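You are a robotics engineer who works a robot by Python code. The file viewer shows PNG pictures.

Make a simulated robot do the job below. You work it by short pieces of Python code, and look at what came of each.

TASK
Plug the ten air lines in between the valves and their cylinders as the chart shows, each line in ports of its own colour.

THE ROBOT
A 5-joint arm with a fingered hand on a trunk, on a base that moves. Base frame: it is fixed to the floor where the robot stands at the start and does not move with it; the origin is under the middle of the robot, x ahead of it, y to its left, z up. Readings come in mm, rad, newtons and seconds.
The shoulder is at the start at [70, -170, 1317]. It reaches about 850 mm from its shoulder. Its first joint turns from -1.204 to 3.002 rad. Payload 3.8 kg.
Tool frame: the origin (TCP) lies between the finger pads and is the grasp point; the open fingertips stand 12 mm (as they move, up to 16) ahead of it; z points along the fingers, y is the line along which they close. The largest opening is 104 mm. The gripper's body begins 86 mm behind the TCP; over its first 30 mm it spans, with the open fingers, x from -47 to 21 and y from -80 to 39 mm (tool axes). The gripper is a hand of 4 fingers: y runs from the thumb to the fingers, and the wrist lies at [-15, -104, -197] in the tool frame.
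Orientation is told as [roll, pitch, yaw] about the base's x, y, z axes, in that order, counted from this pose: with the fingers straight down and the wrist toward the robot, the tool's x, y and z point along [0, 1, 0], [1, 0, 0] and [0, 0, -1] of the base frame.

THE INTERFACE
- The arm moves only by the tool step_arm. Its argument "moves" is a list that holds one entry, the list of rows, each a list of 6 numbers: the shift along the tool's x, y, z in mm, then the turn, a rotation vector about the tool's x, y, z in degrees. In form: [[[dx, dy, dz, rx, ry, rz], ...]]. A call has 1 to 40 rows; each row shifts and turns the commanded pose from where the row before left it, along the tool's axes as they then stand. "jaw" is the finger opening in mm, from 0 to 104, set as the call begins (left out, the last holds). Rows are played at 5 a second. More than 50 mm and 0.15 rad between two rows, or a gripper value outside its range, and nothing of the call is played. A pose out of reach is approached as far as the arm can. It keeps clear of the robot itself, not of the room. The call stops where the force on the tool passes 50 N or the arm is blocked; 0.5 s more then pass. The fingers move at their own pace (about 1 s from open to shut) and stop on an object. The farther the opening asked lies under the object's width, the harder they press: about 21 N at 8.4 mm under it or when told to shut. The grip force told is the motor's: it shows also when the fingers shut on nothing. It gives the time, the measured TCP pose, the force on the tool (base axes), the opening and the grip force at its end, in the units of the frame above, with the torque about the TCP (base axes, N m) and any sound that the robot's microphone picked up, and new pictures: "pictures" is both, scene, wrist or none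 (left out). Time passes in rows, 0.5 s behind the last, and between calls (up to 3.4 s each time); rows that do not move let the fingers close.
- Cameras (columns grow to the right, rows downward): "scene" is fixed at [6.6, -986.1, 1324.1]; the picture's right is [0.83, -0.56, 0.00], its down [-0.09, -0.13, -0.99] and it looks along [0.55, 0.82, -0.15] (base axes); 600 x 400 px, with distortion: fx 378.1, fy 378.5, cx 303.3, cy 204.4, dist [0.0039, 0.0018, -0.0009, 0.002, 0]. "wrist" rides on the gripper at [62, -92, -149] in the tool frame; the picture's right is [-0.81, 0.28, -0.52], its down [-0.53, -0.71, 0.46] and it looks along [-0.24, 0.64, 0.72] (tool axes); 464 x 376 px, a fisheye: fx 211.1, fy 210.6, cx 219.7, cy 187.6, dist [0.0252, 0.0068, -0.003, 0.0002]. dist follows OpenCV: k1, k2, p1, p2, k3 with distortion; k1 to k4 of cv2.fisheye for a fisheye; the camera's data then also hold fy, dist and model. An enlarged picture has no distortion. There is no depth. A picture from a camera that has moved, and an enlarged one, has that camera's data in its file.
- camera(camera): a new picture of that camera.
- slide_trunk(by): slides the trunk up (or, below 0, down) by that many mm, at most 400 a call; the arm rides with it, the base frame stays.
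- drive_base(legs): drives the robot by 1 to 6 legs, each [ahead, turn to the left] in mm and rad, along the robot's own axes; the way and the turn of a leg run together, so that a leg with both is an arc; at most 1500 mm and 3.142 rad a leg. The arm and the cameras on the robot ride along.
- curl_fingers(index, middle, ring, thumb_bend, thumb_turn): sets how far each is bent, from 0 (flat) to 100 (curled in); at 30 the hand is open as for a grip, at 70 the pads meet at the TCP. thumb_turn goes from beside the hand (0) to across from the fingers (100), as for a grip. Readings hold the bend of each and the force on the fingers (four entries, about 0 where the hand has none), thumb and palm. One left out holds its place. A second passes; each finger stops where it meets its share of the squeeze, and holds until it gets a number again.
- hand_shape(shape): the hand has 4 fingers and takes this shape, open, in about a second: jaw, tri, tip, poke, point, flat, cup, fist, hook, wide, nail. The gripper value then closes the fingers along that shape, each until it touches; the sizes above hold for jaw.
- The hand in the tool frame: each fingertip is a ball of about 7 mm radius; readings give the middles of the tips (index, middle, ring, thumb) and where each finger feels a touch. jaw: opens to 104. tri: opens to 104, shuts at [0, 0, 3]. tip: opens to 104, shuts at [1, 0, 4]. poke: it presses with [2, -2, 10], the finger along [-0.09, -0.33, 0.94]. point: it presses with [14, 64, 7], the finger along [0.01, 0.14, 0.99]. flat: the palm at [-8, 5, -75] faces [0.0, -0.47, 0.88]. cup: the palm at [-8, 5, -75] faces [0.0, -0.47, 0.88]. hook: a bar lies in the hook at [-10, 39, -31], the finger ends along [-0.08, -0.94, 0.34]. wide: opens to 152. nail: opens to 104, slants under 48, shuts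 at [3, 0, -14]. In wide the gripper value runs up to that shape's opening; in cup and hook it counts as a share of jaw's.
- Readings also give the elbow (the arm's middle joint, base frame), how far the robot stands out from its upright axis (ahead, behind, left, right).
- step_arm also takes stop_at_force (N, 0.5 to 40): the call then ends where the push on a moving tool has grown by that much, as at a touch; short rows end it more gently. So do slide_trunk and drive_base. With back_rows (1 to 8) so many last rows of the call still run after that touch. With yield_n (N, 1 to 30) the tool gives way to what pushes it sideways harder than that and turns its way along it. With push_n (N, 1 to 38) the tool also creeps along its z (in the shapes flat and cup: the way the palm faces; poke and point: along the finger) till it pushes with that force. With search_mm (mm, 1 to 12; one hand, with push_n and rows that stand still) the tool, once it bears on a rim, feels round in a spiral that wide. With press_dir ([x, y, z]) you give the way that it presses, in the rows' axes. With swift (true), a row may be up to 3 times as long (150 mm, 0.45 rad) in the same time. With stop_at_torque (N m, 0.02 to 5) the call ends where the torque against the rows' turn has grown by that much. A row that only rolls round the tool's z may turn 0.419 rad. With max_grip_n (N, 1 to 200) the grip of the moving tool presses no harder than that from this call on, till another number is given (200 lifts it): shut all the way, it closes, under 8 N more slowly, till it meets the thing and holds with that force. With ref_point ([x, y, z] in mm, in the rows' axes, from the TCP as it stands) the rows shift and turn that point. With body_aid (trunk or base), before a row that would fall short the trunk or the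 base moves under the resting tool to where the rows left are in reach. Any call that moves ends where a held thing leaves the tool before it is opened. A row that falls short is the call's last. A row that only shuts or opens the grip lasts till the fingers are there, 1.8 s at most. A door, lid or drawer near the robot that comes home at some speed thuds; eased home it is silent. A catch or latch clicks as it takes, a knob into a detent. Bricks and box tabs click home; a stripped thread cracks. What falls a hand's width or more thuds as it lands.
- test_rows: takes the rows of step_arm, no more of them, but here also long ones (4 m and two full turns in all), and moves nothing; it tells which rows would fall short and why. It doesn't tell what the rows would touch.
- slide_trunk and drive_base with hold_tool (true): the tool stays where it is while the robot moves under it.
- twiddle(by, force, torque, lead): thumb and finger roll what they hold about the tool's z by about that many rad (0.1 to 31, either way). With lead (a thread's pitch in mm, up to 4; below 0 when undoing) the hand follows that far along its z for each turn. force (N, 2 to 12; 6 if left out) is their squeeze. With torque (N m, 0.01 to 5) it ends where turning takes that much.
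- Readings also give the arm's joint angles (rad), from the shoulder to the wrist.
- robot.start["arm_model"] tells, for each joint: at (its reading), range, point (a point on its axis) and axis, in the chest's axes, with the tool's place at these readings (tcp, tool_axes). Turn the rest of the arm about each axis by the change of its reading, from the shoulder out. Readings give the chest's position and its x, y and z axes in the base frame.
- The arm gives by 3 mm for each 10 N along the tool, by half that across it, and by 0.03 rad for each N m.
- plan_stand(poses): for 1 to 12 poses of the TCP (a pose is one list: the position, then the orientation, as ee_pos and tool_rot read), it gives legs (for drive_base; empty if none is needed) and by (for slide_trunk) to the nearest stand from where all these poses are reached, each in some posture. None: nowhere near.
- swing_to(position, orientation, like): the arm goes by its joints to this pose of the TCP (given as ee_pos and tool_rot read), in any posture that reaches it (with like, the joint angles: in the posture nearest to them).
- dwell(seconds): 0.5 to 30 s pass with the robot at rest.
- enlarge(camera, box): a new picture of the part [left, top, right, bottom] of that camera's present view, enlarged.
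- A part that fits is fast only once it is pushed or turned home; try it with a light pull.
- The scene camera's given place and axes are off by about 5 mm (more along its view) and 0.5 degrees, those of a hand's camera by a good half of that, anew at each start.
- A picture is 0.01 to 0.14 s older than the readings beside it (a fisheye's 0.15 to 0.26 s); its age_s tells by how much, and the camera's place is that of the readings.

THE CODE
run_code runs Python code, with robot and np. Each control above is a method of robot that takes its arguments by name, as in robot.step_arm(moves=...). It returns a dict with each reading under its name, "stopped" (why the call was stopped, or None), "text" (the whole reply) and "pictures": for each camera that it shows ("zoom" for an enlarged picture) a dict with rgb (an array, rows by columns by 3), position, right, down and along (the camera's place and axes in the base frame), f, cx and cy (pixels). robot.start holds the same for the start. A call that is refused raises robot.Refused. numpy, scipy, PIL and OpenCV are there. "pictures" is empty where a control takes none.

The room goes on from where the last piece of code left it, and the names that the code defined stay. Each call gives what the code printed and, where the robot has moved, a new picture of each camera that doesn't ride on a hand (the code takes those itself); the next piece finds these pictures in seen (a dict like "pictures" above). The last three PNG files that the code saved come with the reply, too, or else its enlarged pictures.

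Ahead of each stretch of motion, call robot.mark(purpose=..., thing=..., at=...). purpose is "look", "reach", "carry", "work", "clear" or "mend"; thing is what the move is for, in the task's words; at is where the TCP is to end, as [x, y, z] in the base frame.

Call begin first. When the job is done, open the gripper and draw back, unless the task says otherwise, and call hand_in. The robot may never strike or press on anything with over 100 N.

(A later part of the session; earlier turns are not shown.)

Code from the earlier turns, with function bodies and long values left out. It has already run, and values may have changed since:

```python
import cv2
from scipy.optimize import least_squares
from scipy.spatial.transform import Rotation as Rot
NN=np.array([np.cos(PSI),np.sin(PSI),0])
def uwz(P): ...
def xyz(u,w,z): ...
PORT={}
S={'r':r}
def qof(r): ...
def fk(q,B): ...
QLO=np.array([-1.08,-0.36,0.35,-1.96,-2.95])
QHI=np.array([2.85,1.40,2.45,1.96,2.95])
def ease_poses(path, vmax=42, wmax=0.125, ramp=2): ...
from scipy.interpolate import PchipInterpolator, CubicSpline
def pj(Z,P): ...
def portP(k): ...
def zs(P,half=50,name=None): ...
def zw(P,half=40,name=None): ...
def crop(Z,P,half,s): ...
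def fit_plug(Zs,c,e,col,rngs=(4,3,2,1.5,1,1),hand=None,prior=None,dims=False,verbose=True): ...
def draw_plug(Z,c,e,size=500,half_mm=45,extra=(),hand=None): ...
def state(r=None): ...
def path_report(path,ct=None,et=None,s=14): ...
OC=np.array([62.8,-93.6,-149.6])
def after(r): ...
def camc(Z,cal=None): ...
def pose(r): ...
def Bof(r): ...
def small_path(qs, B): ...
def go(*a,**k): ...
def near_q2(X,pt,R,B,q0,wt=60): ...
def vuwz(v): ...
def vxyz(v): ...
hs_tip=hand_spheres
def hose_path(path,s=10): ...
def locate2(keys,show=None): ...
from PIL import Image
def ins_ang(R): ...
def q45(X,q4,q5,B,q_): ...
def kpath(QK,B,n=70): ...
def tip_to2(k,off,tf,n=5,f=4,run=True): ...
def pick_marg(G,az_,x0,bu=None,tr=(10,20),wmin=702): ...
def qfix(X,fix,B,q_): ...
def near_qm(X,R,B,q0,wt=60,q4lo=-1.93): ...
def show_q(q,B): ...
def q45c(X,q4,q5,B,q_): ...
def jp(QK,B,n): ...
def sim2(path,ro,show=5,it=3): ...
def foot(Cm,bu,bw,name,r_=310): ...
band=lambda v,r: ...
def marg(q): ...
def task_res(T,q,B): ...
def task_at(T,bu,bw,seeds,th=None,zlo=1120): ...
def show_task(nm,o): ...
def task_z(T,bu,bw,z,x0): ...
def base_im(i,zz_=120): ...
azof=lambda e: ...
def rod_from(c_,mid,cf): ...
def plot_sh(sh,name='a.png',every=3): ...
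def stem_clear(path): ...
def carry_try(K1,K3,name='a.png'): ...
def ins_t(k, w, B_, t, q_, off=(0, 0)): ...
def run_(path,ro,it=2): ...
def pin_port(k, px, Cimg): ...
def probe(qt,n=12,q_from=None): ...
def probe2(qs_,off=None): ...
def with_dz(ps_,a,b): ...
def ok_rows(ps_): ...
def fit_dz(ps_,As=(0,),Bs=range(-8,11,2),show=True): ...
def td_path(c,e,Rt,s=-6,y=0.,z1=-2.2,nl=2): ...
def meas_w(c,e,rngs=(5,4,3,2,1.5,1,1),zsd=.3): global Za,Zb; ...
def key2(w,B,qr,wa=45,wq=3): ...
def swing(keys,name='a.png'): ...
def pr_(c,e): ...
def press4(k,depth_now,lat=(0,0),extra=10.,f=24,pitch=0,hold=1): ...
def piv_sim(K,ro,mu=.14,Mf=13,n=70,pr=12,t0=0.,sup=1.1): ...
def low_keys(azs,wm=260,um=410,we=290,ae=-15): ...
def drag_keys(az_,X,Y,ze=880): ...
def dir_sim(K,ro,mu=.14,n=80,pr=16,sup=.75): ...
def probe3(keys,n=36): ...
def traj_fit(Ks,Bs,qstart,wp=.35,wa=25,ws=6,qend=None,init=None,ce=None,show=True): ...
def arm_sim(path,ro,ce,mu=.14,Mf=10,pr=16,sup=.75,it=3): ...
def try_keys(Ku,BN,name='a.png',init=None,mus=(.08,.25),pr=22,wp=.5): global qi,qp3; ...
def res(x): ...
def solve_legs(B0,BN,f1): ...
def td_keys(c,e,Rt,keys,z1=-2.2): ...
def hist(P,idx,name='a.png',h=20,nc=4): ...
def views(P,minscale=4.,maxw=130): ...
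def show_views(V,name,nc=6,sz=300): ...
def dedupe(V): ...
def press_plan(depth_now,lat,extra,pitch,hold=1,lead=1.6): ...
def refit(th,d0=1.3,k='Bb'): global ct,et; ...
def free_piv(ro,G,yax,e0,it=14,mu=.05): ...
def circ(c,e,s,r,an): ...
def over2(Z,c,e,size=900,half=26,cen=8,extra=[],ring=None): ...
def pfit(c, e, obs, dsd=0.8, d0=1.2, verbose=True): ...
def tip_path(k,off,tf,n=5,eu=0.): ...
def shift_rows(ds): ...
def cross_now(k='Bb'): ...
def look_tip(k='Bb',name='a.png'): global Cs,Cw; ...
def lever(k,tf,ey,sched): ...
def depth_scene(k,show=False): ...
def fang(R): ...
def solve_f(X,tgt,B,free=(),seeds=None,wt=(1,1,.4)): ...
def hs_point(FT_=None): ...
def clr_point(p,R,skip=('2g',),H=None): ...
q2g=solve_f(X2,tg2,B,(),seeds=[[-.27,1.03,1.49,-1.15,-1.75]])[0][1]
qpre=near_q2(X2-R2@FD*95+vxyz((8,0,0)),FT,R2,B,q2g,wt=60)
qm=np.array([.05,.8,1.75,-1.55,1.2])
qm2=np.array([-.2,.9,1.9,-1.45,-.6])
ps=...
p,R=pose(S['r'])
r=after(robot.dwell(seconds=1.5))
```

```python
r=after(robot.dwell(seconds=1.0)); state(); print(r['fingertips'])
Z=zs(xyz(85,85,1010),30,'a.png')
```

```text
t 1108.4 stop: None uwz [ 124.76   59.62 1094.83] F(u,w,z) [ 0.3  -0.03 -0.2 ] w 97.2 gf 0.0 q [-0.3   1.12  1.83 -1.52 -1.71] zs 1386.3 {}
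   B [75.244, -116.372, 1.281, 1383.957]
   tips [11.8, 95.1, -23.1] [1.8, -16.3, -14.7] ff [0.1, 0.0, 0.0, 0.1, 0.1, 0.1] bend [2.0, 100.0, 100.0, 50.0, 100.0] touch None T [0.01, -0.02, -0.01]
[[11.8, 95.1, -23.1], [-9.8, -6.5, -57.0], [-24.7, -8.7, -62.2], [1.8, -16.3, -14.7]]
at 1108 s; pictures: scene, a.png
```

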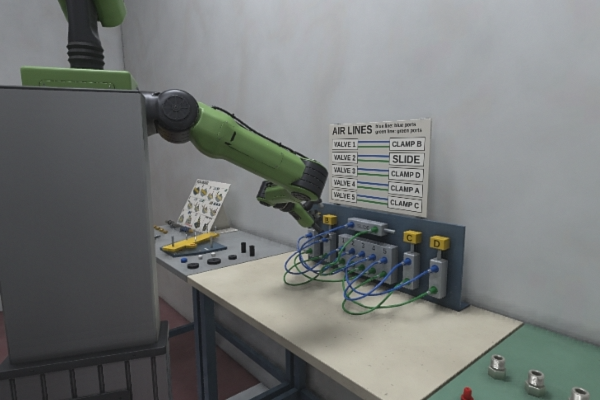

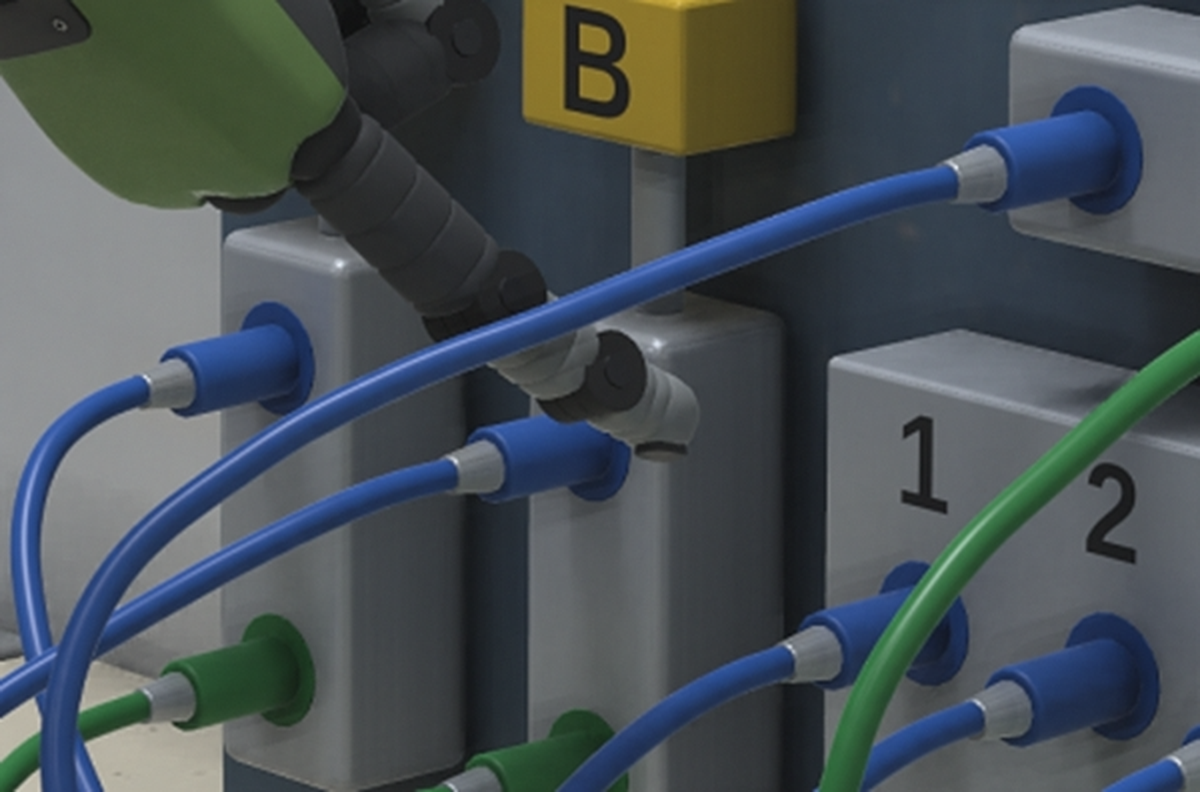

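```python
FT=np.array(S['r']['fingertips'][0]); FT+=np.array([0,1.,-.8]); B=Bof(S['r']); Mc=np.array([12,31,-76.]); FA=(FT-Mc)/np.linalg.norm(FT-Mc); NA=np.array([0,FA[2],-FA[1]])
ph=np.radians(50); X2=xyz(PORT['2g'][0]+11.3*np.sin(ph),34,PORT['2g'][1]+11.3*np.cos(ph))
for tgt in ((57,20,25),(57,18,15),(57,15,10),(57,22,12),(57,15,0)):
    c_,q_,B_=solve_f(X2,np.array(tgt),B,(),seeds=[[-.38,1.09,1.54,-1.06,-1.66]])[0]; p,R=fk(q_,B_); print(np.round(fang(R)),q_,'finger',vuwz(R@FA),'nail',vuwz(R@(FA*.64+NA*.77)),'cam',np.round(uwz(p+R@OC))); print('     ',clr_point(p,R))
Z=zw(pose(S['r'])[0]+pose(S['r'])[1]@FT,22,'a.png')
```

```text
[58. 20. 25.] [-0.33  1.04  1.51 -1.11 -1.72] finger [-0.15 -0.65 -0.75] nail [-0.23  0.17 -0.96] cam [  43.  164. 1107.]
      {'wall': (25, 8), '2b': (15, 3), '1b': (5, 16), '2gSg': (1, 0, 34), '2bSb': (5, 4, 63), '1bBb': (5, 16, 43)}
[58. 18. 15.] [-0.31  1.04  1.5  -1.15 -1.6 ] finger [-0.16 -0.65 -0.75] nail [-0.12  0.17 -0.98] cam [  41.  169. 1103.]
      {'wall': (21, 8), '2b': (15, 3), 'Sb': (15, 9), '1b': (7, 16), '2gSg': (1, 0, 34), '2bSb': (6, 4, 63), '1bBb': (8, 16, 43)}
[58. 15. 10.] [-0.33  1.05  1.51 -1.14 -1.52] finger [-0.14 -0.65 -0.74] nail [-0.07  0.16 -0.99] cam [  36.  173. 1100.]
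      {'wall': (21, 8), '2b': (15, 3), 'Sb': (10, 9), '1b': (9, 16), '2gSg': (1, 0, 34), '2bSb': (5, 4, 63), '1bBb': (10, 16, 43)}
[59. 22. 13.] [-0.23  1.    1.46 -1.22 -1.59] finger [-0.2  -0.63 -0.75] nail [-0.08  0.18 -0.98] cam [  50.  170. 1103.]
      {'wall': (17, 8), '2b': (15, 3), 'Sb': (11, 9), '1b': (7, 16), '2gSg': (1, 0, 34), '2bSb': (8, 4, 57), '1bBb': (8, 16, 37)}
[58. 15. -0.] [-0.27  1.03  1.48 -1.22 -1.41] finger [-0.17 -0.65 -0.74] nail [ 0.04  0.14 -0.99] cam [  40.  179. 1095.]
      {'wall': (21, 8), '2b': (15, 3), 'Sb': (0, 9), '1b': (12, 16), '2gSg': (1, 0, 34), '2bSb': (1, 9, 38), '1bBb': (13, 31, 55)}
at 1108 s; pictures: a.png
```

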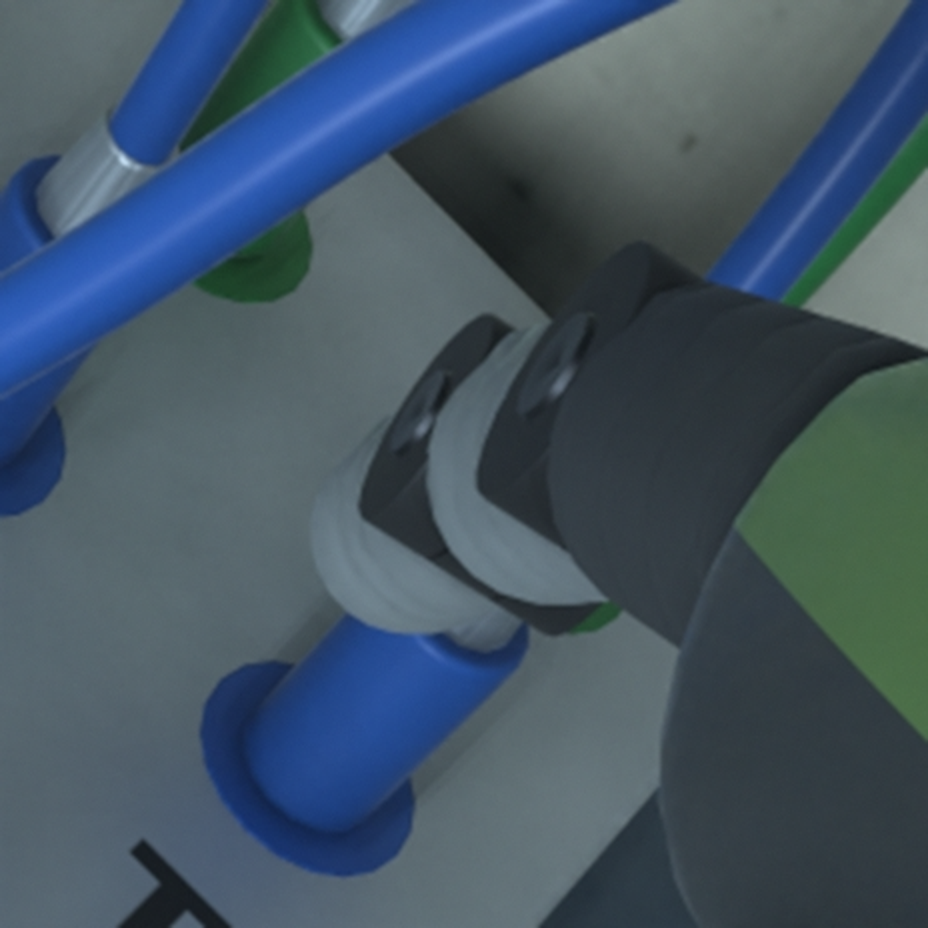

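```python
def hs_point(FT_=None):
    T=FT if FT_ is None else FT_; H=hs_tip(10)
    idx=[np.r_[T+(Mc-T)*f,r_] for f,r_ in ((0,7),(.12,7.2),(.24,8.2),(.38,7.8),(.52,9),(.66,8.6),(.82,9.2),(1,11))]
    th=[(3,-16,-15,7.8),(3,-38,-21,8.6),(3,-44,-38,9.5),(3,-49,-55,12),(3,-45,-80,18)]
    mr=[(-13,18,-36,9),(-13,24,-57,9.5),(-11,-5,-40,8),(-10,-6.5,-57,7),(-31,16,-42,9),(-33,22,-62,9.5),(-27,-7,-46,8),(-25,-9,-62,7),(-36,28,-85,11),(-13,30,-80,11),(-12,10,-100,20),(10,8,-100,17),(-32,8,-103,17)]
    return np.vstack([idx,th,mr,H[21:]])
def tipF(): p,R=pose(S['r']); return p+R@np.array(S['r']['fingertips'][0])
def fpath(Xs,Rt=None,ft=None):
    B=Bof(S['r']); R=pose(S['r'])[1]; q=qof(S['r']); ft=np.array(S['r']['fingertips'][0]) if ft is None else ft; qs=[]; rv=np.zeros(3) if Rt is None else Rot.from_matrix(Rt@R.T).as_rotvec()
    for i,X in enumerate(Xs): q=near_q2(X,ft,Rot.from_rotvec(rv*(i+1)/len(Xs)).as_matrix()@R,B,q); qs.append(q)
    return small_path(qs,B),qs
locate2(['3b','4b','Sg','5b','3g'])
q2g=solve_f(X2,np.array([58,17,14]),B,(),seeds=[[-.31,1.04,1.5,-1.15,-1.6]])[0][1]; R2=fk(q2g,B)[1]
K=np.array([uwz(tipF()),(77,72,975),(69,60,945),(62,48,925),(58,42,917)]); print(K[0]); d=np.r_[0,np.cumsum(np.linalg.norm(np.diff(K,axis=0),axis=1))]
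ps,qs=fpath([xyz(*x) for x in PchipInterpolator(d,K)(np.linspace(0,d[-1],13)[1:])],R2,FT)
for p_ in ps[1::2]: print(np.round(uwz(p_[0]+p_[1]@FT)),np.round(fang(p_[1])),{k:v for k,v in clr_point(*p_).items() if v[0]<14})
print(ok_rows(ps))
```

```text
locate2 ['3b', '4b', 'Sg', '5b', '3g'] corr(u,w,z) [-1.89  0.41 -0.04] res [0.2  0.21 0.27 0.29 0.05]
[  85.56   74.18 1004.61]
[ 81.  74. 989.] [54. 24. 25.] {}
[ 76.  72. 973.] [55. 22. 23.] {}
[ 73.  67. 958.] [56. 21. 21.] {'1bBb': (8, 0, 66)}
[ 68.  59. 943.] [57. 20. 19.] {'1bBb': (7, 2, 72)}
[ 64.  51. 930.] [58. 19. 17.] {'2bSb': (12, 2, 63), '1bBb': (9, 3, 72)}
[ 58.  42. 917.] [59. 17. 14.] {'2gSg': (5, 0, 40), '2bSb': (8, 4, 68), '1bBb': (11, 4, 72)}
True
at 1108 s; pictures: scene, 3361_zoom.png, 3362_zoom.png, 3363_zoom.png
```

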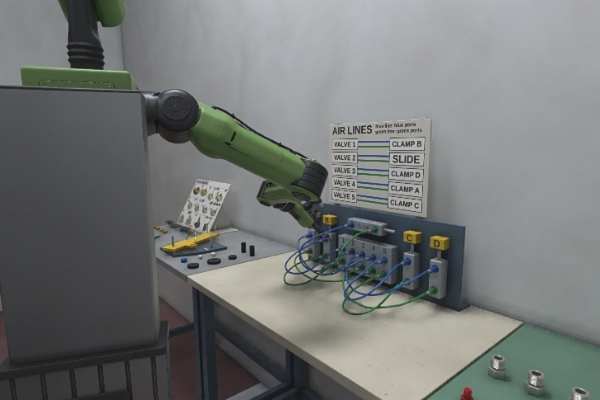

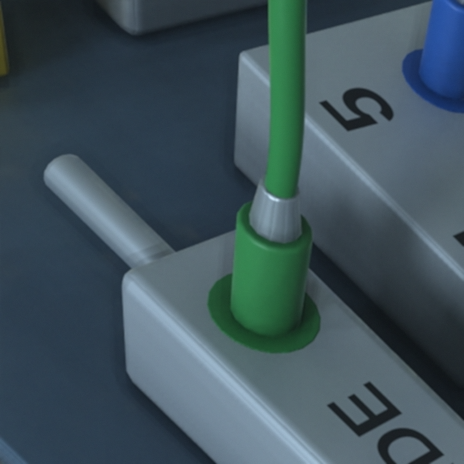

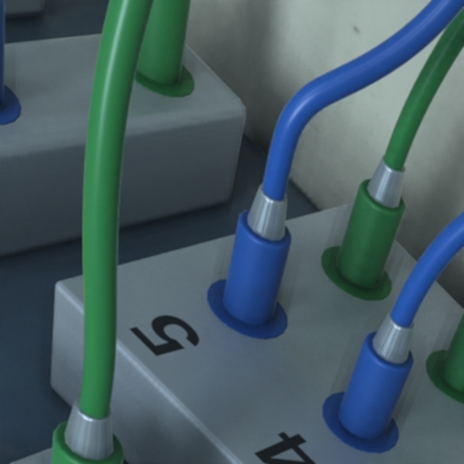

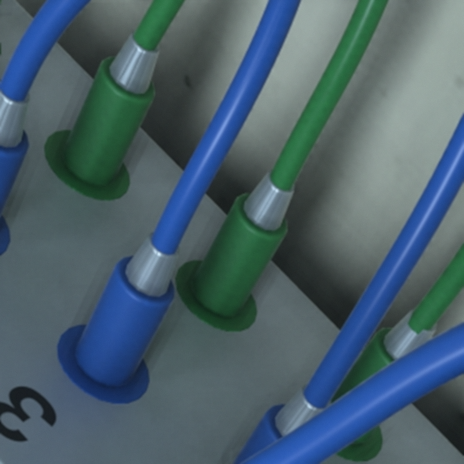

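```python
r=go(ps,stop_at_force=3); print(r['stopped']); state(); locate2(['3b','4b','3g','4g','5g' if False else '5b']); print(uwz(tipF())-uwz(portP('2g')))
def look_f(k,name='a.png'):
    P=portP(k); X=P-NN*27; ims=[]
    for Z,half in ((zw(X,22),30),(zs(X,14),30)):
        o,M=camc(Z); kk=Z['f']/np.linalg.norm(X-o); h=int(half*kk); C=crop(Z,X,h,900/(2*h)); im=np.clip((cv2.resize(C['rgb'],(900,900))/255.)**.7*255,0,255).astype(np.uint8).copy()
        T=tipF(); los=(T-o)/np.linalg.norm(T-o)
        for u,v in pj(C,circ(T,los,0,7,np.arange(0,6.28,.2))): cv2.circle(im,(int(u),int(v)),2,(255,0,255),-1)
        for s_,r_ in ((0,11.6),(-25.8,6.9)):
            for u,v in pj(C,circ(P,NN,s_,r_,np.arange(0,6.28,.17))): cv2.circle(im,(int(u),int(v)),1,(255,255,0),-1)
        ims.append(im)
    Image.fromarray(np.hstack(ims)).save(name)
look_f('2g'); Z=zs(xyz(70,70,960),35,'b.png')
```

```text
t 1113.0 stop: None uwz [  81.64   19.9  1011.19] F(u,w,z) [-0.92 -0.1  -0.4 ] w 98.6 gf 0.1 q [-0.32  1.04  1.54 -1.18 -1.58] zs 1386.3 {}
   err(u,w,z) [ 1.33 -0.64 -0.61] deg [-0.39 -0.1   0.05] 12 rows
None
   tips [12.8, 96.8, -23.7] [1.8, -16.3, -14.7] ff [0.0, 0.0, 0.0, 0.0, 0.0, 0.0] bend [1.0, 100.0, 100.0, 50.0, 99.0] touch None T [0.03, -0.01, -0.03]
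   locate2 ['3b', '4b', '3g', '4g', '5b'] corr(u,w,z) [-1.72  1.86  1.08] res [0.1  0.21 0.23 0.22 0.29]
[ 9.74 43.33 10.55]
at 1113 s; pictures: scene, a.png, b.png
```

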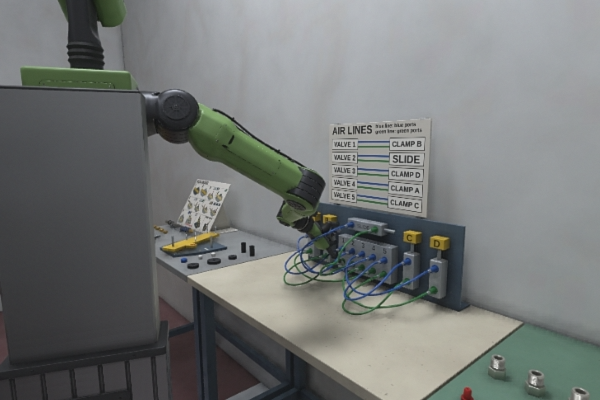

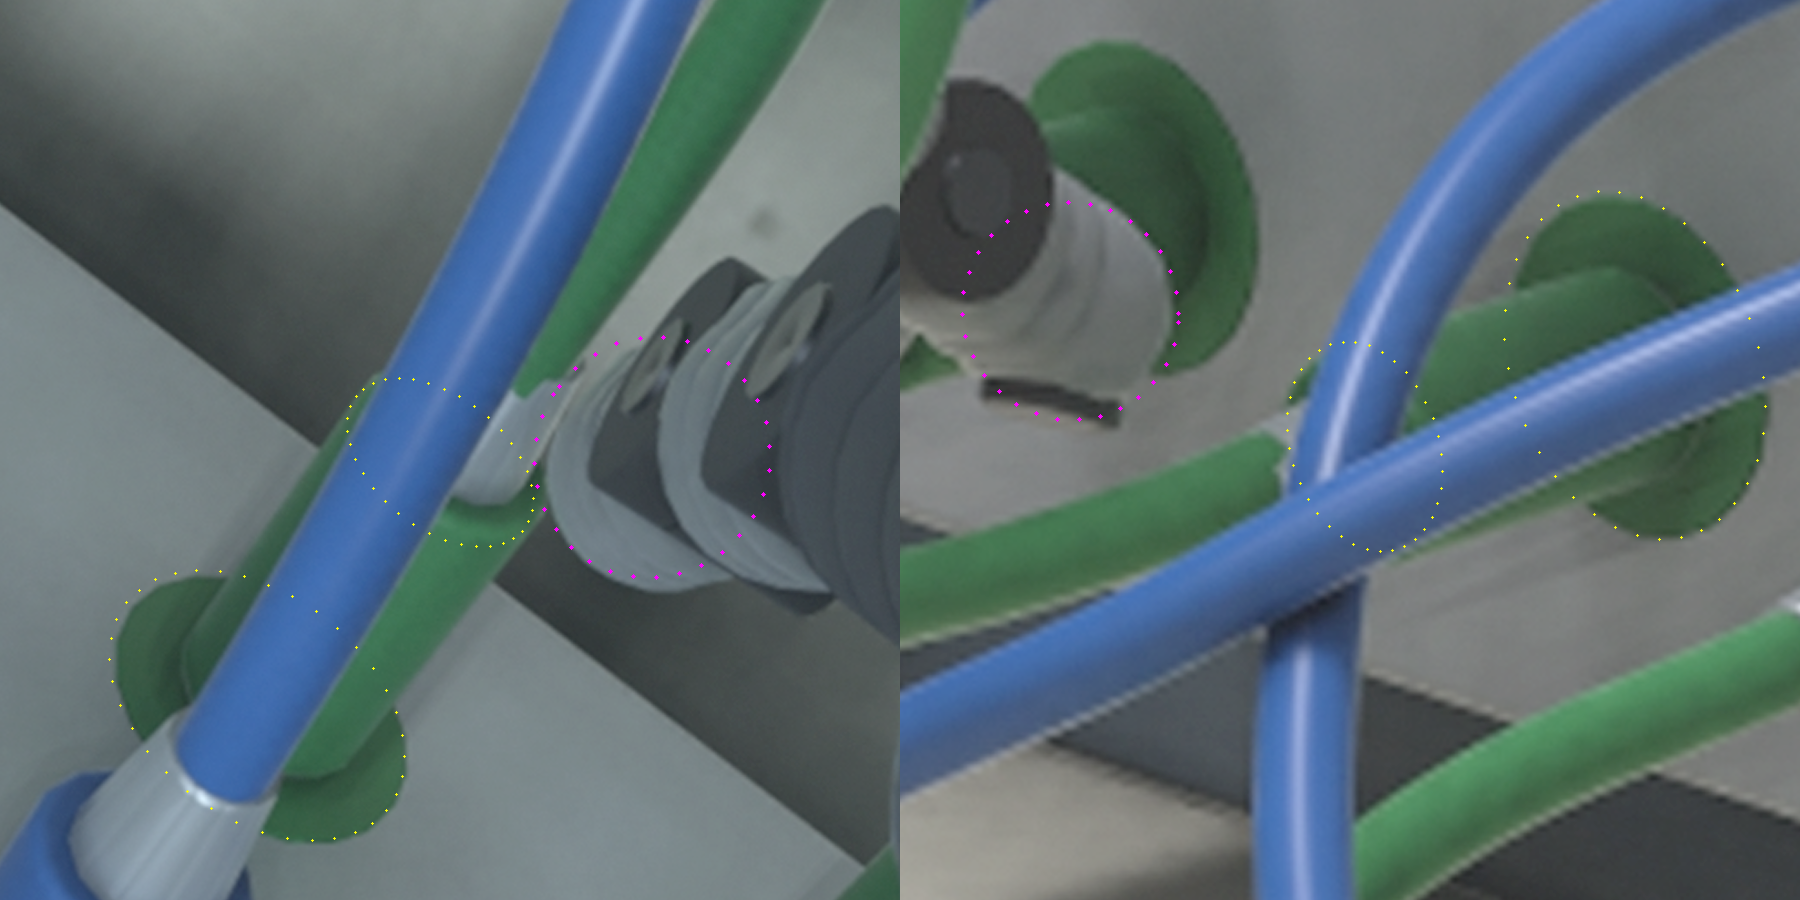

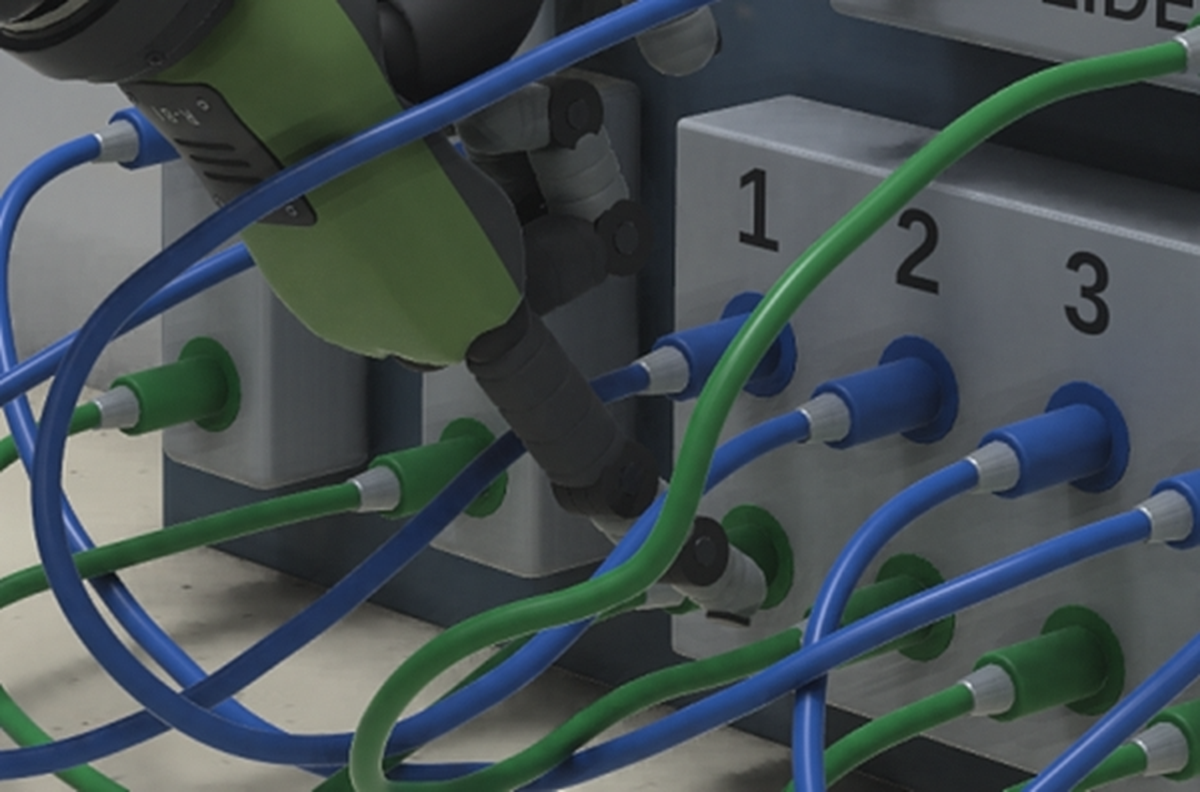

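```python
P=portP('2g')
def gap_w(k,name=None):
    P=portP(k); c0=P-NN*13.5; Z=zw(c0,24); o=camc(Z)[0]
    pr=lambda c,e: np.r_[np.cross(e,NN)/.01,(c-c0)[2]/.15]
    c_,e_=fit_plug([Z],c0,NN,k[1],prior=pr,rngs=(2.5,2,1.5,1,1),verbose=False)
    if name: Image.fromarray(draw_plug(Z,c_,e_,size=700,half_mm=28)).save(name)
    return np.round(uwz(c_)-uwz(P)-[0,12.8,0],2)
print({k:gap_w(k).tolist() for k in ('2g','3g','4g','5g','3b','4b','5b')})
Z2g_before=zw(P-NN*14,24)
ps,qs=fpath([P+vxyz(x) for x in [(9.2,41,8.8),(8.5,38.5,7.4),(8.3,36.5,7.2),(8.3,35,7.2),(8.3,33.8,7.2),(8.3,32.6,7.2),(8.3,31.4,7.2),(8.3,30.2,7.2)]]); print(ok_rows(ps))
robot.mark(purpose='work',thing='green plug at valve 2, press home',at=ps[-1][0].tolist())
r=go(ps,stop_at_force=4); print(r['stopped']); state(); locate2(['3b','4b','3g','4g','5b']); print(uwz(tipF())-uwz(P)); look_f('2g')
```

```text
{'2g': [0.23, 1.69, 0.01], '3g': [-0.02, 0.3, 0.01], '4g': [0.58, 0.55, -0.01], '5g': [0.62, 1.31, -0.01], '3b': [0.0, 0.52, 0.01], '4b': [0.85, 0.66, 0.01], '5b': [0.01, 0.11, 0.02]}
True
t 1115.0 stop: None uwz [  80.51    7.1  1007.88] F(u,w,z) [-0.52 -0.14 -0.1 ] w 98.6 gf 0.0 q [-0.29  1.03  1.49 -1.14 -1.6 ] zs 1386.3 {}
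   err(u,w,z) [ 2.24 -1.36 -0.88] deg [ 0.28 -0.12  0.  ] 8 rows
None
   tips [11.7, 95.8, -25.1] [1.8, -16.3, -14.7] ff [0.1, 0.0, 0.0, 0.0, 0.0, 0.0] bend [1.0, 100.0, 100.0, 50.0, 99.0] touch None T [0.01, -0.02, 0.0]
   locate2 ['3b', '4b', '3g', '4g', '5b'] corr(u,w,z) [-1.77  1.72  1.54] res [0.09 0.08 0.14 0.15 0.22]
[10.45 31.69  8.35]
at 1115 s; pictures: scene, a.png
```

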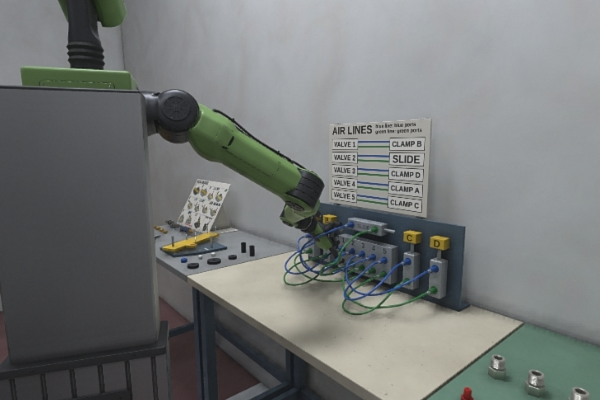

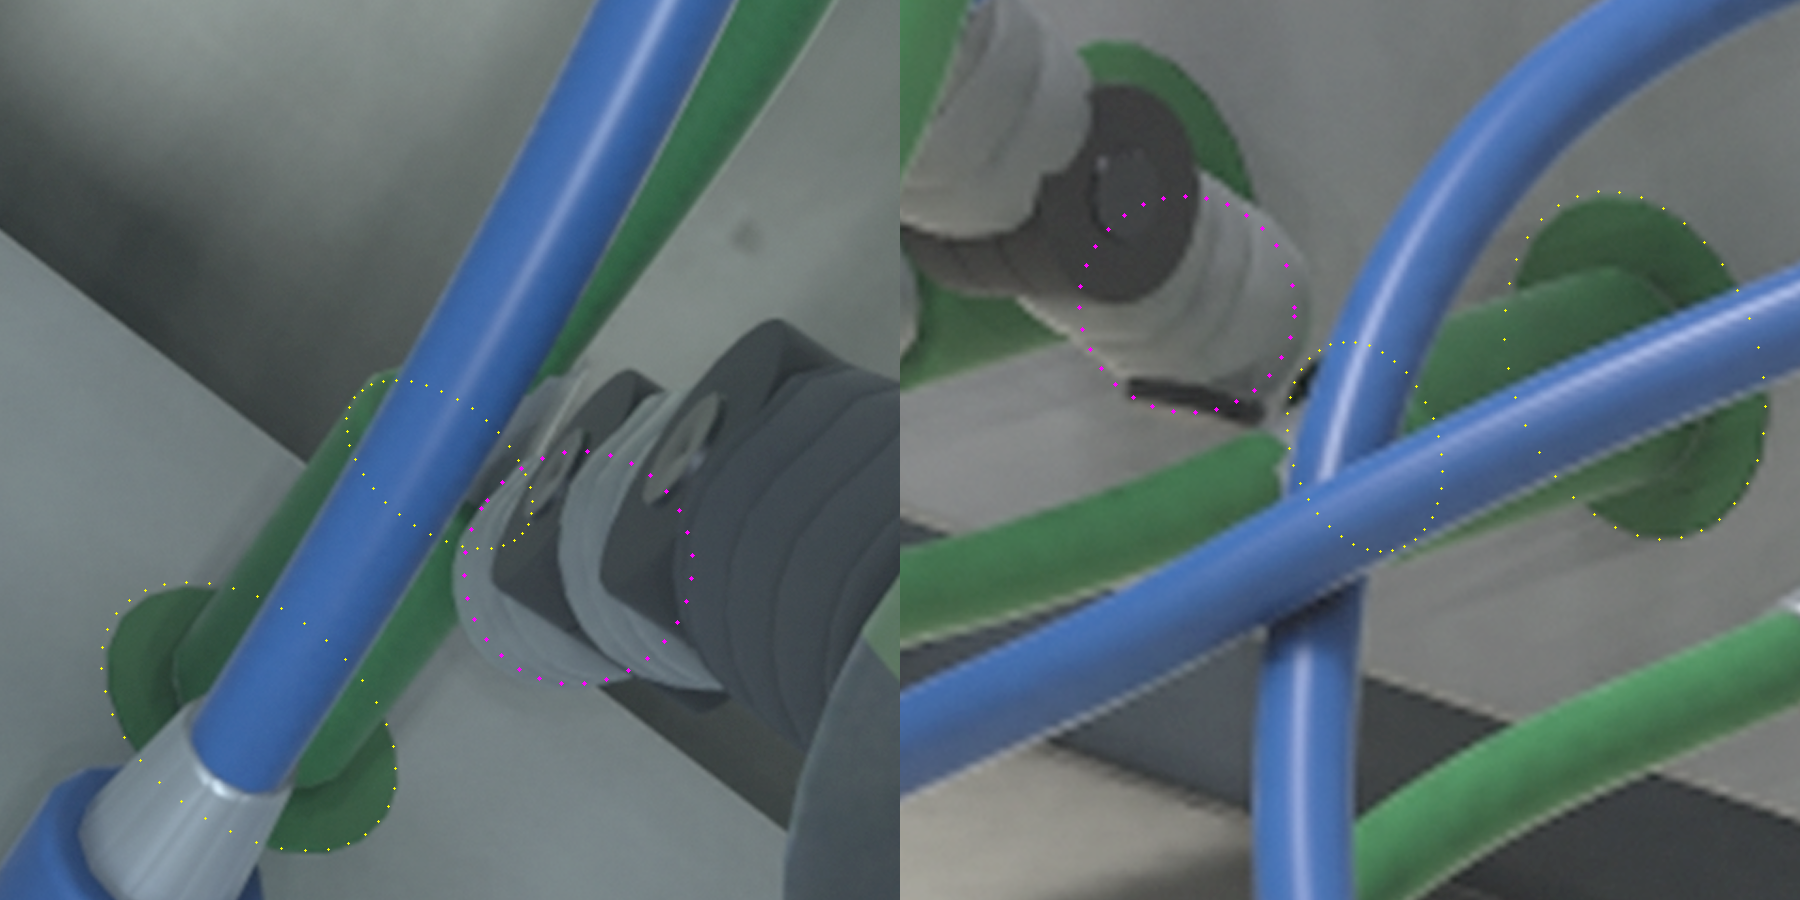

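```python
FT=np.array([12.2,96.3,-24.2])
def fmove(offs,**kw):
    p,R=pose(S['r']); X=p+R@FT; ps,qs=fpath([X+vxyz(o) for o in offs],None,FT); r=go(ps,**kw); print(r['stopped'],r.get('heard')); state(); return r
r=fmove([(-.7,1.8,-.5),(-1.5,2.6,-1.2),(-2.2,2.6,-1.8),(-2.9,2.4,-2.4),(-3.5,2.2,-2.9)],stop_at_force=3.5)
locate2(['3b','4b','3g','4g','5b']); print(uwz(tipF())-uwz(P)); look_f('2g')
```

```text
t 1116.5 stop: None uwz [  79.51    8.72 1007.5 ] F(u,w,z) [0.68 1.64 0.5 ] w 100.0 gf 1.2 q [-0.3   1.03  1.48 -1.13 -1.59] zs 1386.3 {}
   err(u,w,z) [ 4.41 -2.2   1.13] deg [ 0.31 -0.05  0.04] 5 rows
None None
   tips [11.6, 97.3, -25.5] [1.8, -16.3, -14.7] ff [2.1, 0.0, 0.0, 0.0, 0.0, 0.0] bend [0.0, 100.0, 100.0, 50.0, 99.0] touch [[17.3, 101.1, -23.8], None, None, None] T [0.13, 0.11, -0.08]
   locate2 ['3b', '4b', '3g', '4g', '5b'] corr(u,w,z) [-2.27  0.63 -0.61] res [0.2  0.25 0.12 0.3  0.38]
[ 9.25 32.66  4.27]
at 1116 s; pictures: scene, a.png
```

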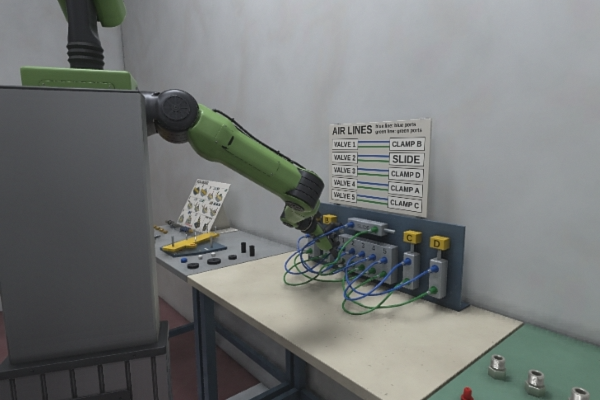

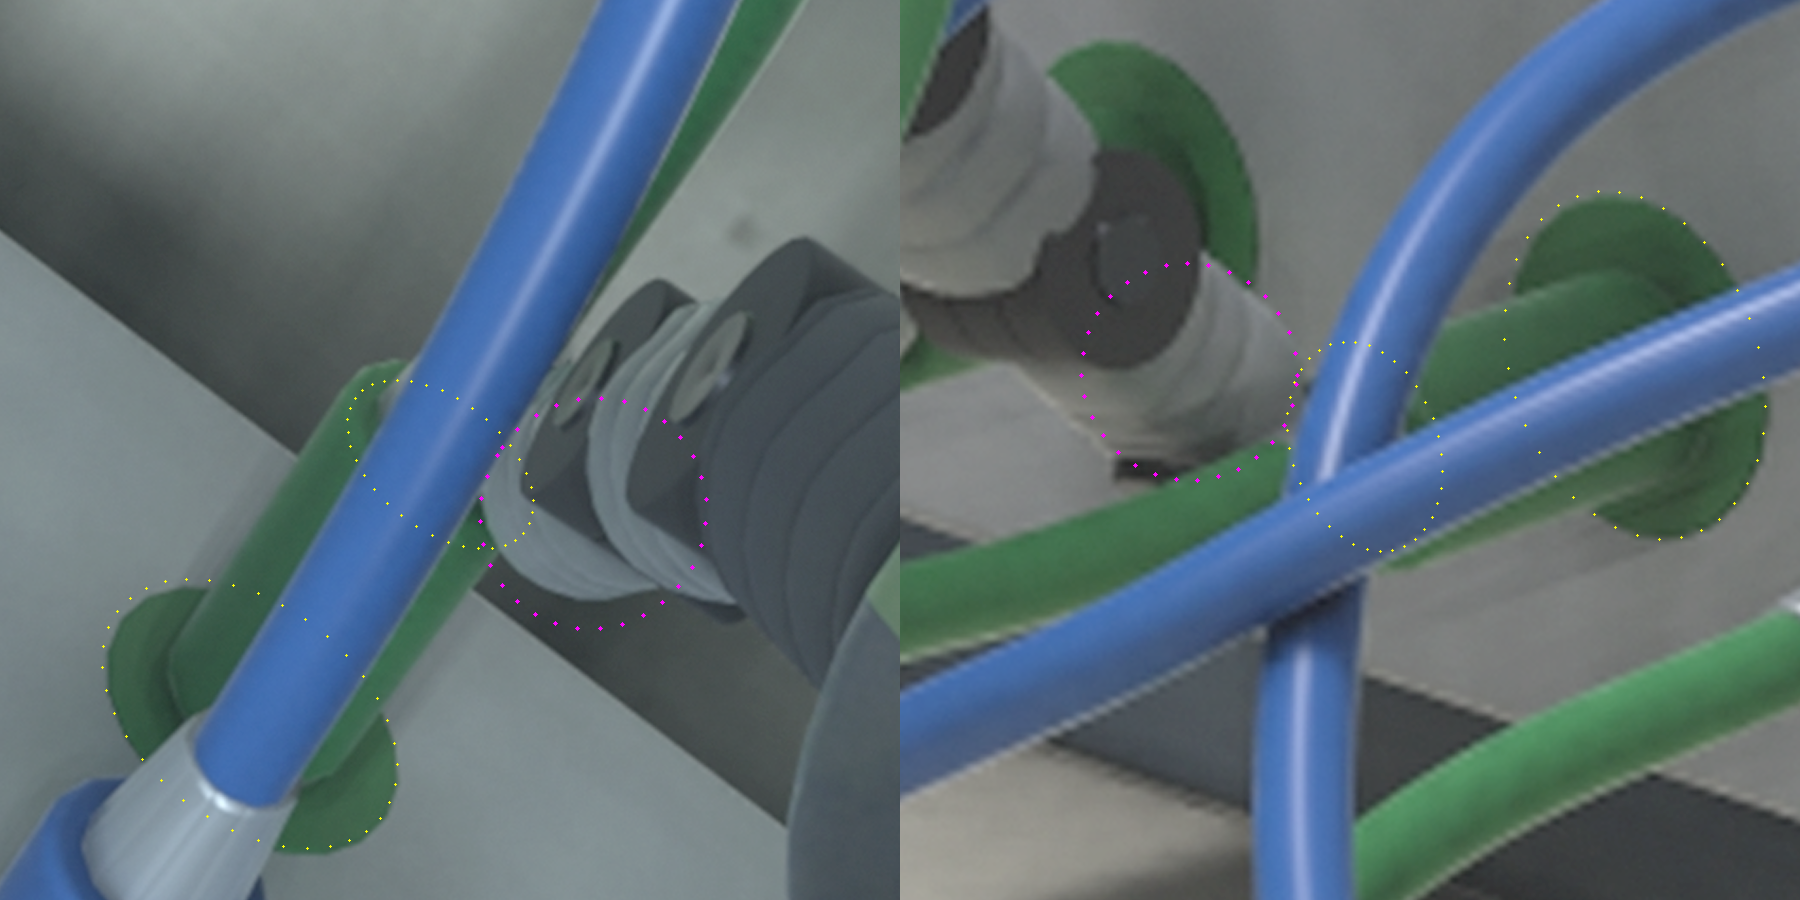

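```python
r=fmove([(-.15*i,-1.4*i,.12*i) for i in range(1,7)],stop_at_force=11)
locate2(['3b','4b','3g','4g','5b']); print(uwz(tipF())-uwz(P),gap_w('2g')); look_f('2g')
```

```text
t 1118.2 stop: None uwz [  78.51    1.69 1003.5 ] F(u,w,z) [ 3.01 -0.03  1.3 ] w 98.5 gf 1.0 q [-0.27  1.02  1.44 -1.1  -1.62] zs 1386.3 {}
   err(u,w,z) [ 2.25  0.55 -4.03] deg [ 0.22  0.3  -0.09] 6 rows
None None
   tips [8.8, 96.2, -23.3] [1.8, -16.3, -14.7] ff [2.9, 0.0, 0.0, 0.0, 0.0, 0.0] bend [0.0, 100.0, 100.0, 50.0, 99.0] touch [[14.0, 98.4, -24.7], None, None, None] T [0.31, 0.01, -0.08]
   locate2 ['3b', '4b', '3g', '4g', '5b'] corr(u,w,z) [-3.99  1.08  0.27] res [ 0.58 15.57  0.13  6.92  0.65]
[ 9.45 23.71  2.17] [-1.04  1.    0.  ]
at 1119 s; pictures: scene, a.png
```

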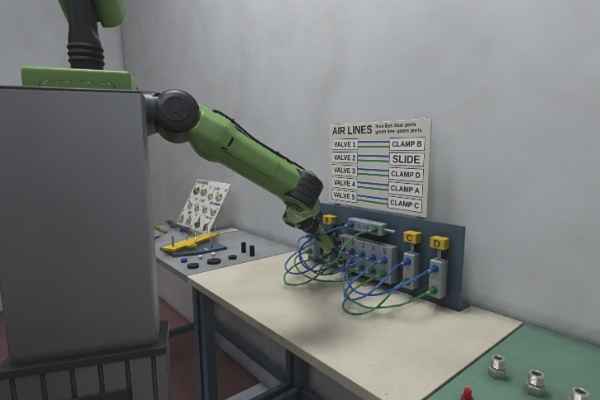

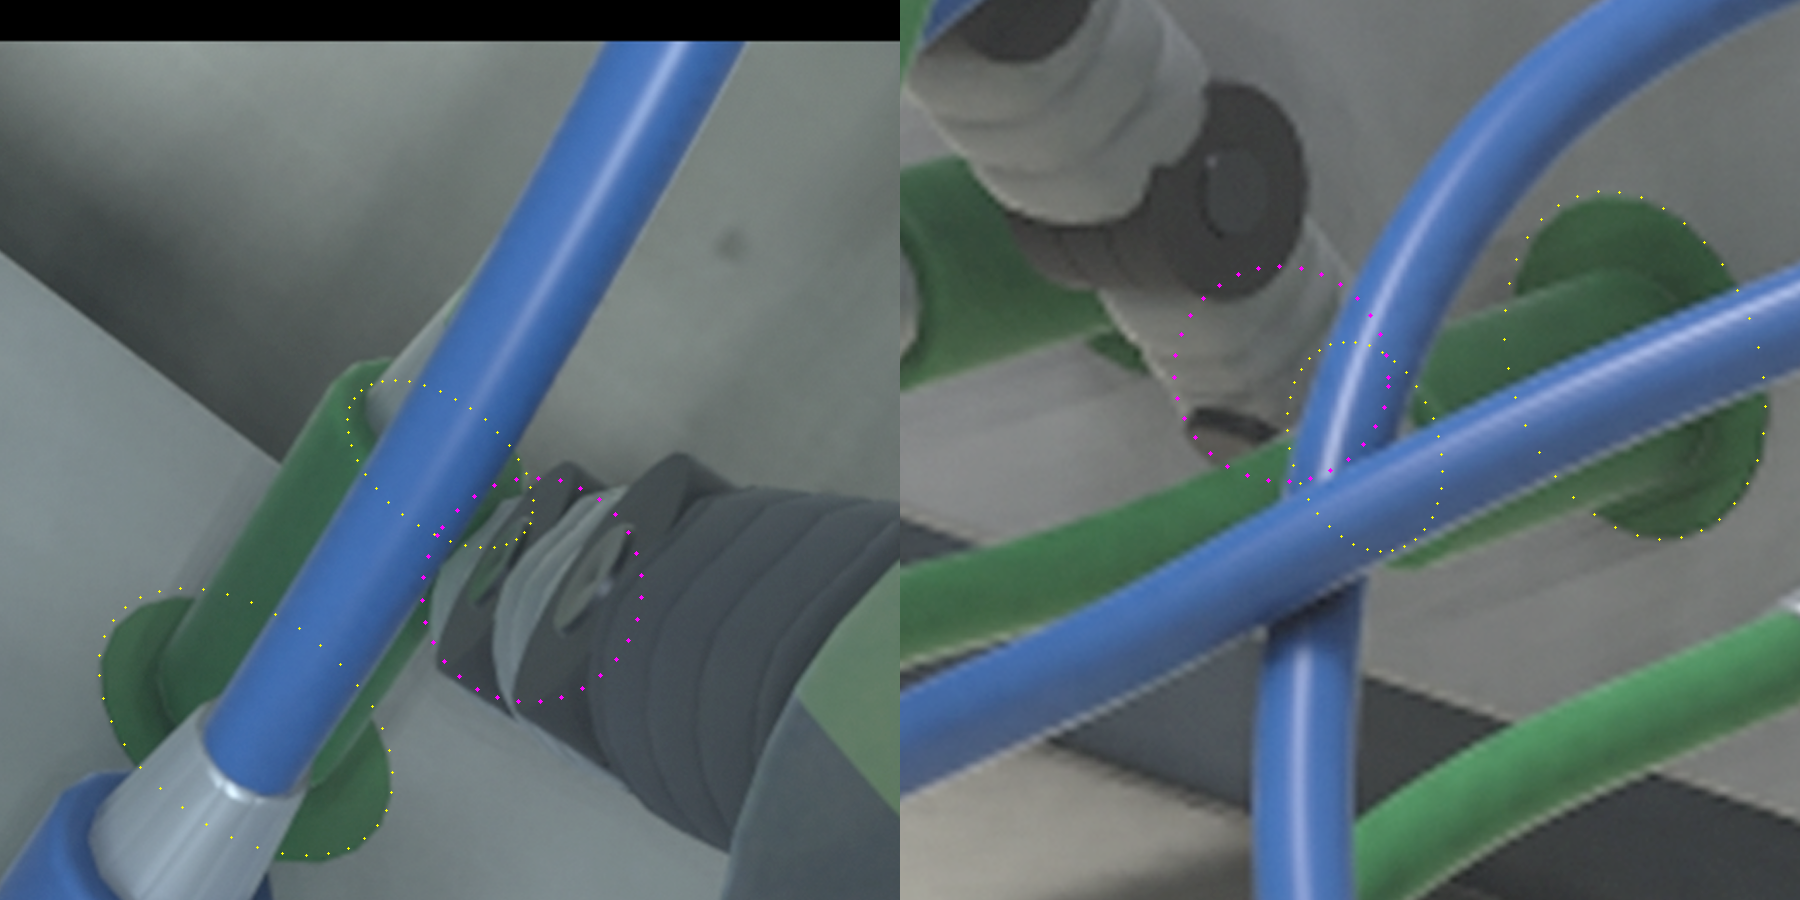

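```python
B=Bof(S['r']); print(S['r']['fingertips'],S['r']['bend'])
def fang2(R):
    f=vuwz(R@FA); return np.r_[np.degrees(np.arcsin(-f[2])),np.degrees(np.arctan2(-f[0],-f[1])),fang(R)[2]]
def solve_g(X,tgt,B,free=(),q0=(-.4,1.3,1.8,-1.7,-1.1),wt=(1.5,1,.3),q2max=1.36):
    def unp(x):
        B_=B.copy()
        for i,j in enumerate(free): B_[j]+=x[5+i]*(1 if j!=2 else 1/300)
        return x[:5],B_
    def res(x): q,B_=unp(x); p,R=fk(q,B_); return np.r_[(p+R@FT-X)*2,(fang2(R)-tgt)*wt,x[5:]*.015]
    lo=np.r_[QLO+.06,[-400]*len(free)]; lo[3]=-1.88; hi=np.r_[QHI-.04,[400]*len(free)]; hi[1]=q2max
    s=least_squares(res,np.r_[q0,np.zeros(len(free))],bounds=(lo,hi),x_scale=[.01]*5+[3]*len(free)); return (s.cost,)+unp(s.x)
ph=np.radians(60); X2=xyz(PORT['2g'][0]+10.7*np.sin(ph),33,PORT['2g'][1]+10.7*np.cos(ph))
for free in ((3,),(2,3),(0,1,2,3)):
    for tgt in ((24,18,5),(20,20,5),(16,22,5)):
        for qm_ in (1.36,1.7):
            c_,q_,B_=solve_g(X2,np.array(tgt),B,free,q2max=qm_); p,R=fk(q_,B_); print(free,tgt,q_,np.round(fang2(R)),np.round(uwz(np.r_[B_[:2],0])[:2]),round(np.degrees(B_[2])),round(B_[3]),{k:v for k,v in clr_point(p,R).items() if v[0]<10})
```

```text
[[8.8, 96.2, -23.3], [-9.8, -6.5, -57.0], [-24.7, -8.7, -62.2], [1.8, -16.3, -14.7]] [0.0, 100.0, 100.0, 50.0, 99.0]
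(3,) (24, 18, 5) [-0.36  1.36  1.84 -1.75 -1.18] [27. 21. -3.] [ 33. 796.] 73 1193 {'2gSg': (0, 0, 34), '1bBb': (-4, 6, 89)}
(3,) (24, 18, 5) [-0.53  1.47  1.89 -1.72 -1.13] [24. 18.  5.] [ 33. 796.] 73 1188 {'4bAb': (4, 24, 148), '2gSg': (0, 0, 34), '1bBb': (-2, 7, 100)}
(3,) (20, 20, 5) [-0.29  1.36  1.85 -1.84 -1.14] [ 26.  24. -10.] [ 33. 796.] 73 1170 {'2gSg': (0, 0, 34), '1bBb': (-7, 6, 89)}
(3,) (20, 20, 5) [-0.51  1.52  1.92 -1.8  -1.14] [20. 20.  5.] [ 33. 796.] 73 1154 {'4bAb': (-2, 24, 149), '2gSg': (0, 0, 34), '1bBb': (-7, 7, 105)}
(3,) (16, 22, 5) [-0.28  1.36  1.85 -1.88 -1.02] [ 25.  24. -18.] [ 33. 796.] 73 1166 {'2gSg': (0, 0, 34), '2bSb': (8, 9, 90), '1bBb': (-7, 6, 89)}
(3,) (16, 22, 5) [-0.49  1.56  1.93 -1.88 -1.16] [16. 21.  5.] [ 33. 796.] 73 1121 {'4bAb': (-6, 24, 149), '2gSg': (0, 0, 34), '1bBb': (-10, 7, 105)}
(2, 3) (24, 18, 5) [-0.91  1.35  1.63 -1.59 -0.72] [24. 18.  5.] [ 33. 796.] 88 1306 {'4bAb': (4, 24, 148), '2gSg': (0, 0, 34), '1bBb': (-3, 7, 100)}
(2, 3) (24, 18, 5) [-0.91  1.35  1.63 -1.59 -0.72] [24. 18.  5.] [ 33. 796.] 88 1306 {'4bAb': (4, 24, 148), '2gSg': (0, 0, 34), '1bBb': (-3, 7, 100)}
(2, 3) (20, 20, 5) [-0.92  1.33  1.61 -1.66 -0.7 ] [20. 20.  5.] [ 33. 796.] 90 1293 {'4bAb': (-2, 24, 149), '2gSg': (0, 0, 34), '1bBb': (-7, 7, 105)}
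(2, 3) (20, 20, 5) [-0.92  1.33  1.61 -1.66 -0.7 ] [20. 20.  5.] [ 33. 796.] 90 1293 {'4bAb': (-2, 24, 149), '2gSg': (0, 0, 34), '1bBb': (-7, 7, 105)}
(2, 3) (16, 22, 5) [-0.93  1.31  1.59 -1.74 -0.69] [16. 22.  5.] [ 33. 796.] 92 1280 {'4bAb': (-6, 24, 149), '2gSg': (0, 0, 34), '1bBb': (-10, 7, 105)}
(2, 3) (16, 22, 5) [-0.93  1.31  1.59 -1.74 -0.69] [16. 22.  5.] [ 33. 796.] 92 1280 {'4bAb': (-6, 24, 149), '2gSg': (0, 0, 34), '1bBb': (-10, 7, 105)}
(0, 1, 2, 3) (24, 18, 5) [-0.99  1.36  1.64 -1.57 -0.65] [24. 18.  5.] [ 57. 793.] 87 1311 {'4bAb': (4, 24, 148), '2gSg': (0, 0, 34), '1bBb': (-3, 7, 100)}
(0, 1, 2, 3) (24, 18, 5) [-0.98  1.38  1.65 -1.58 -0.65] [24. 18.  5.] [ 61. 793.] 86 1308 {'4bAb': (4, 24, 148), '2gSg': (0, 0, 34), '1bBb': (-3, 7, 100)}
(0, 1, 2, 3) (20, 20, 5) [-1.    1.36  1.64 -1.66 -0.63] [20. 20.  5.] [ 65. 792.] 88 1295 {'4bAb': (-2, 24, 149), '2gSg': (0, 0, 34), '1bBb': (-7, 7, 105)}
(0, 1, 2, 3) (20, 20, 5) [-1.    1.36  1.64 -1.66 -0.63] [20. 20.  5.] [ 65. 792.] 88 1295 {'4bAb': (-2, 24, 149), '2gSg': (0, 0, 34), '1bBb': (-7, 7, 105)}
(0, 1, 2, 3) (16, 22, 5) [-1.01  1.34  1.63 -1.73 -0.62] [16. 22.  5.] [ 68. 792.] 90 1282 {'4bAb': (-6, 24, 149), '2gSg': (0, 0, 34), '1bBb': (-10, 7, 105)}
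(0, 1, 2, 3) (16, 22, 5) [-1.01  1.34  1.63 -1.73 -0.62] [16. 22.  5.] [ 68. 792.] 90 1282 {'4bAb': (-6, 24, 149), '2gSg': (0, 0, 34), '1bBb': (-10, 7, 105)}
at 1119 s; pictures: none, as the robot has not moved
```

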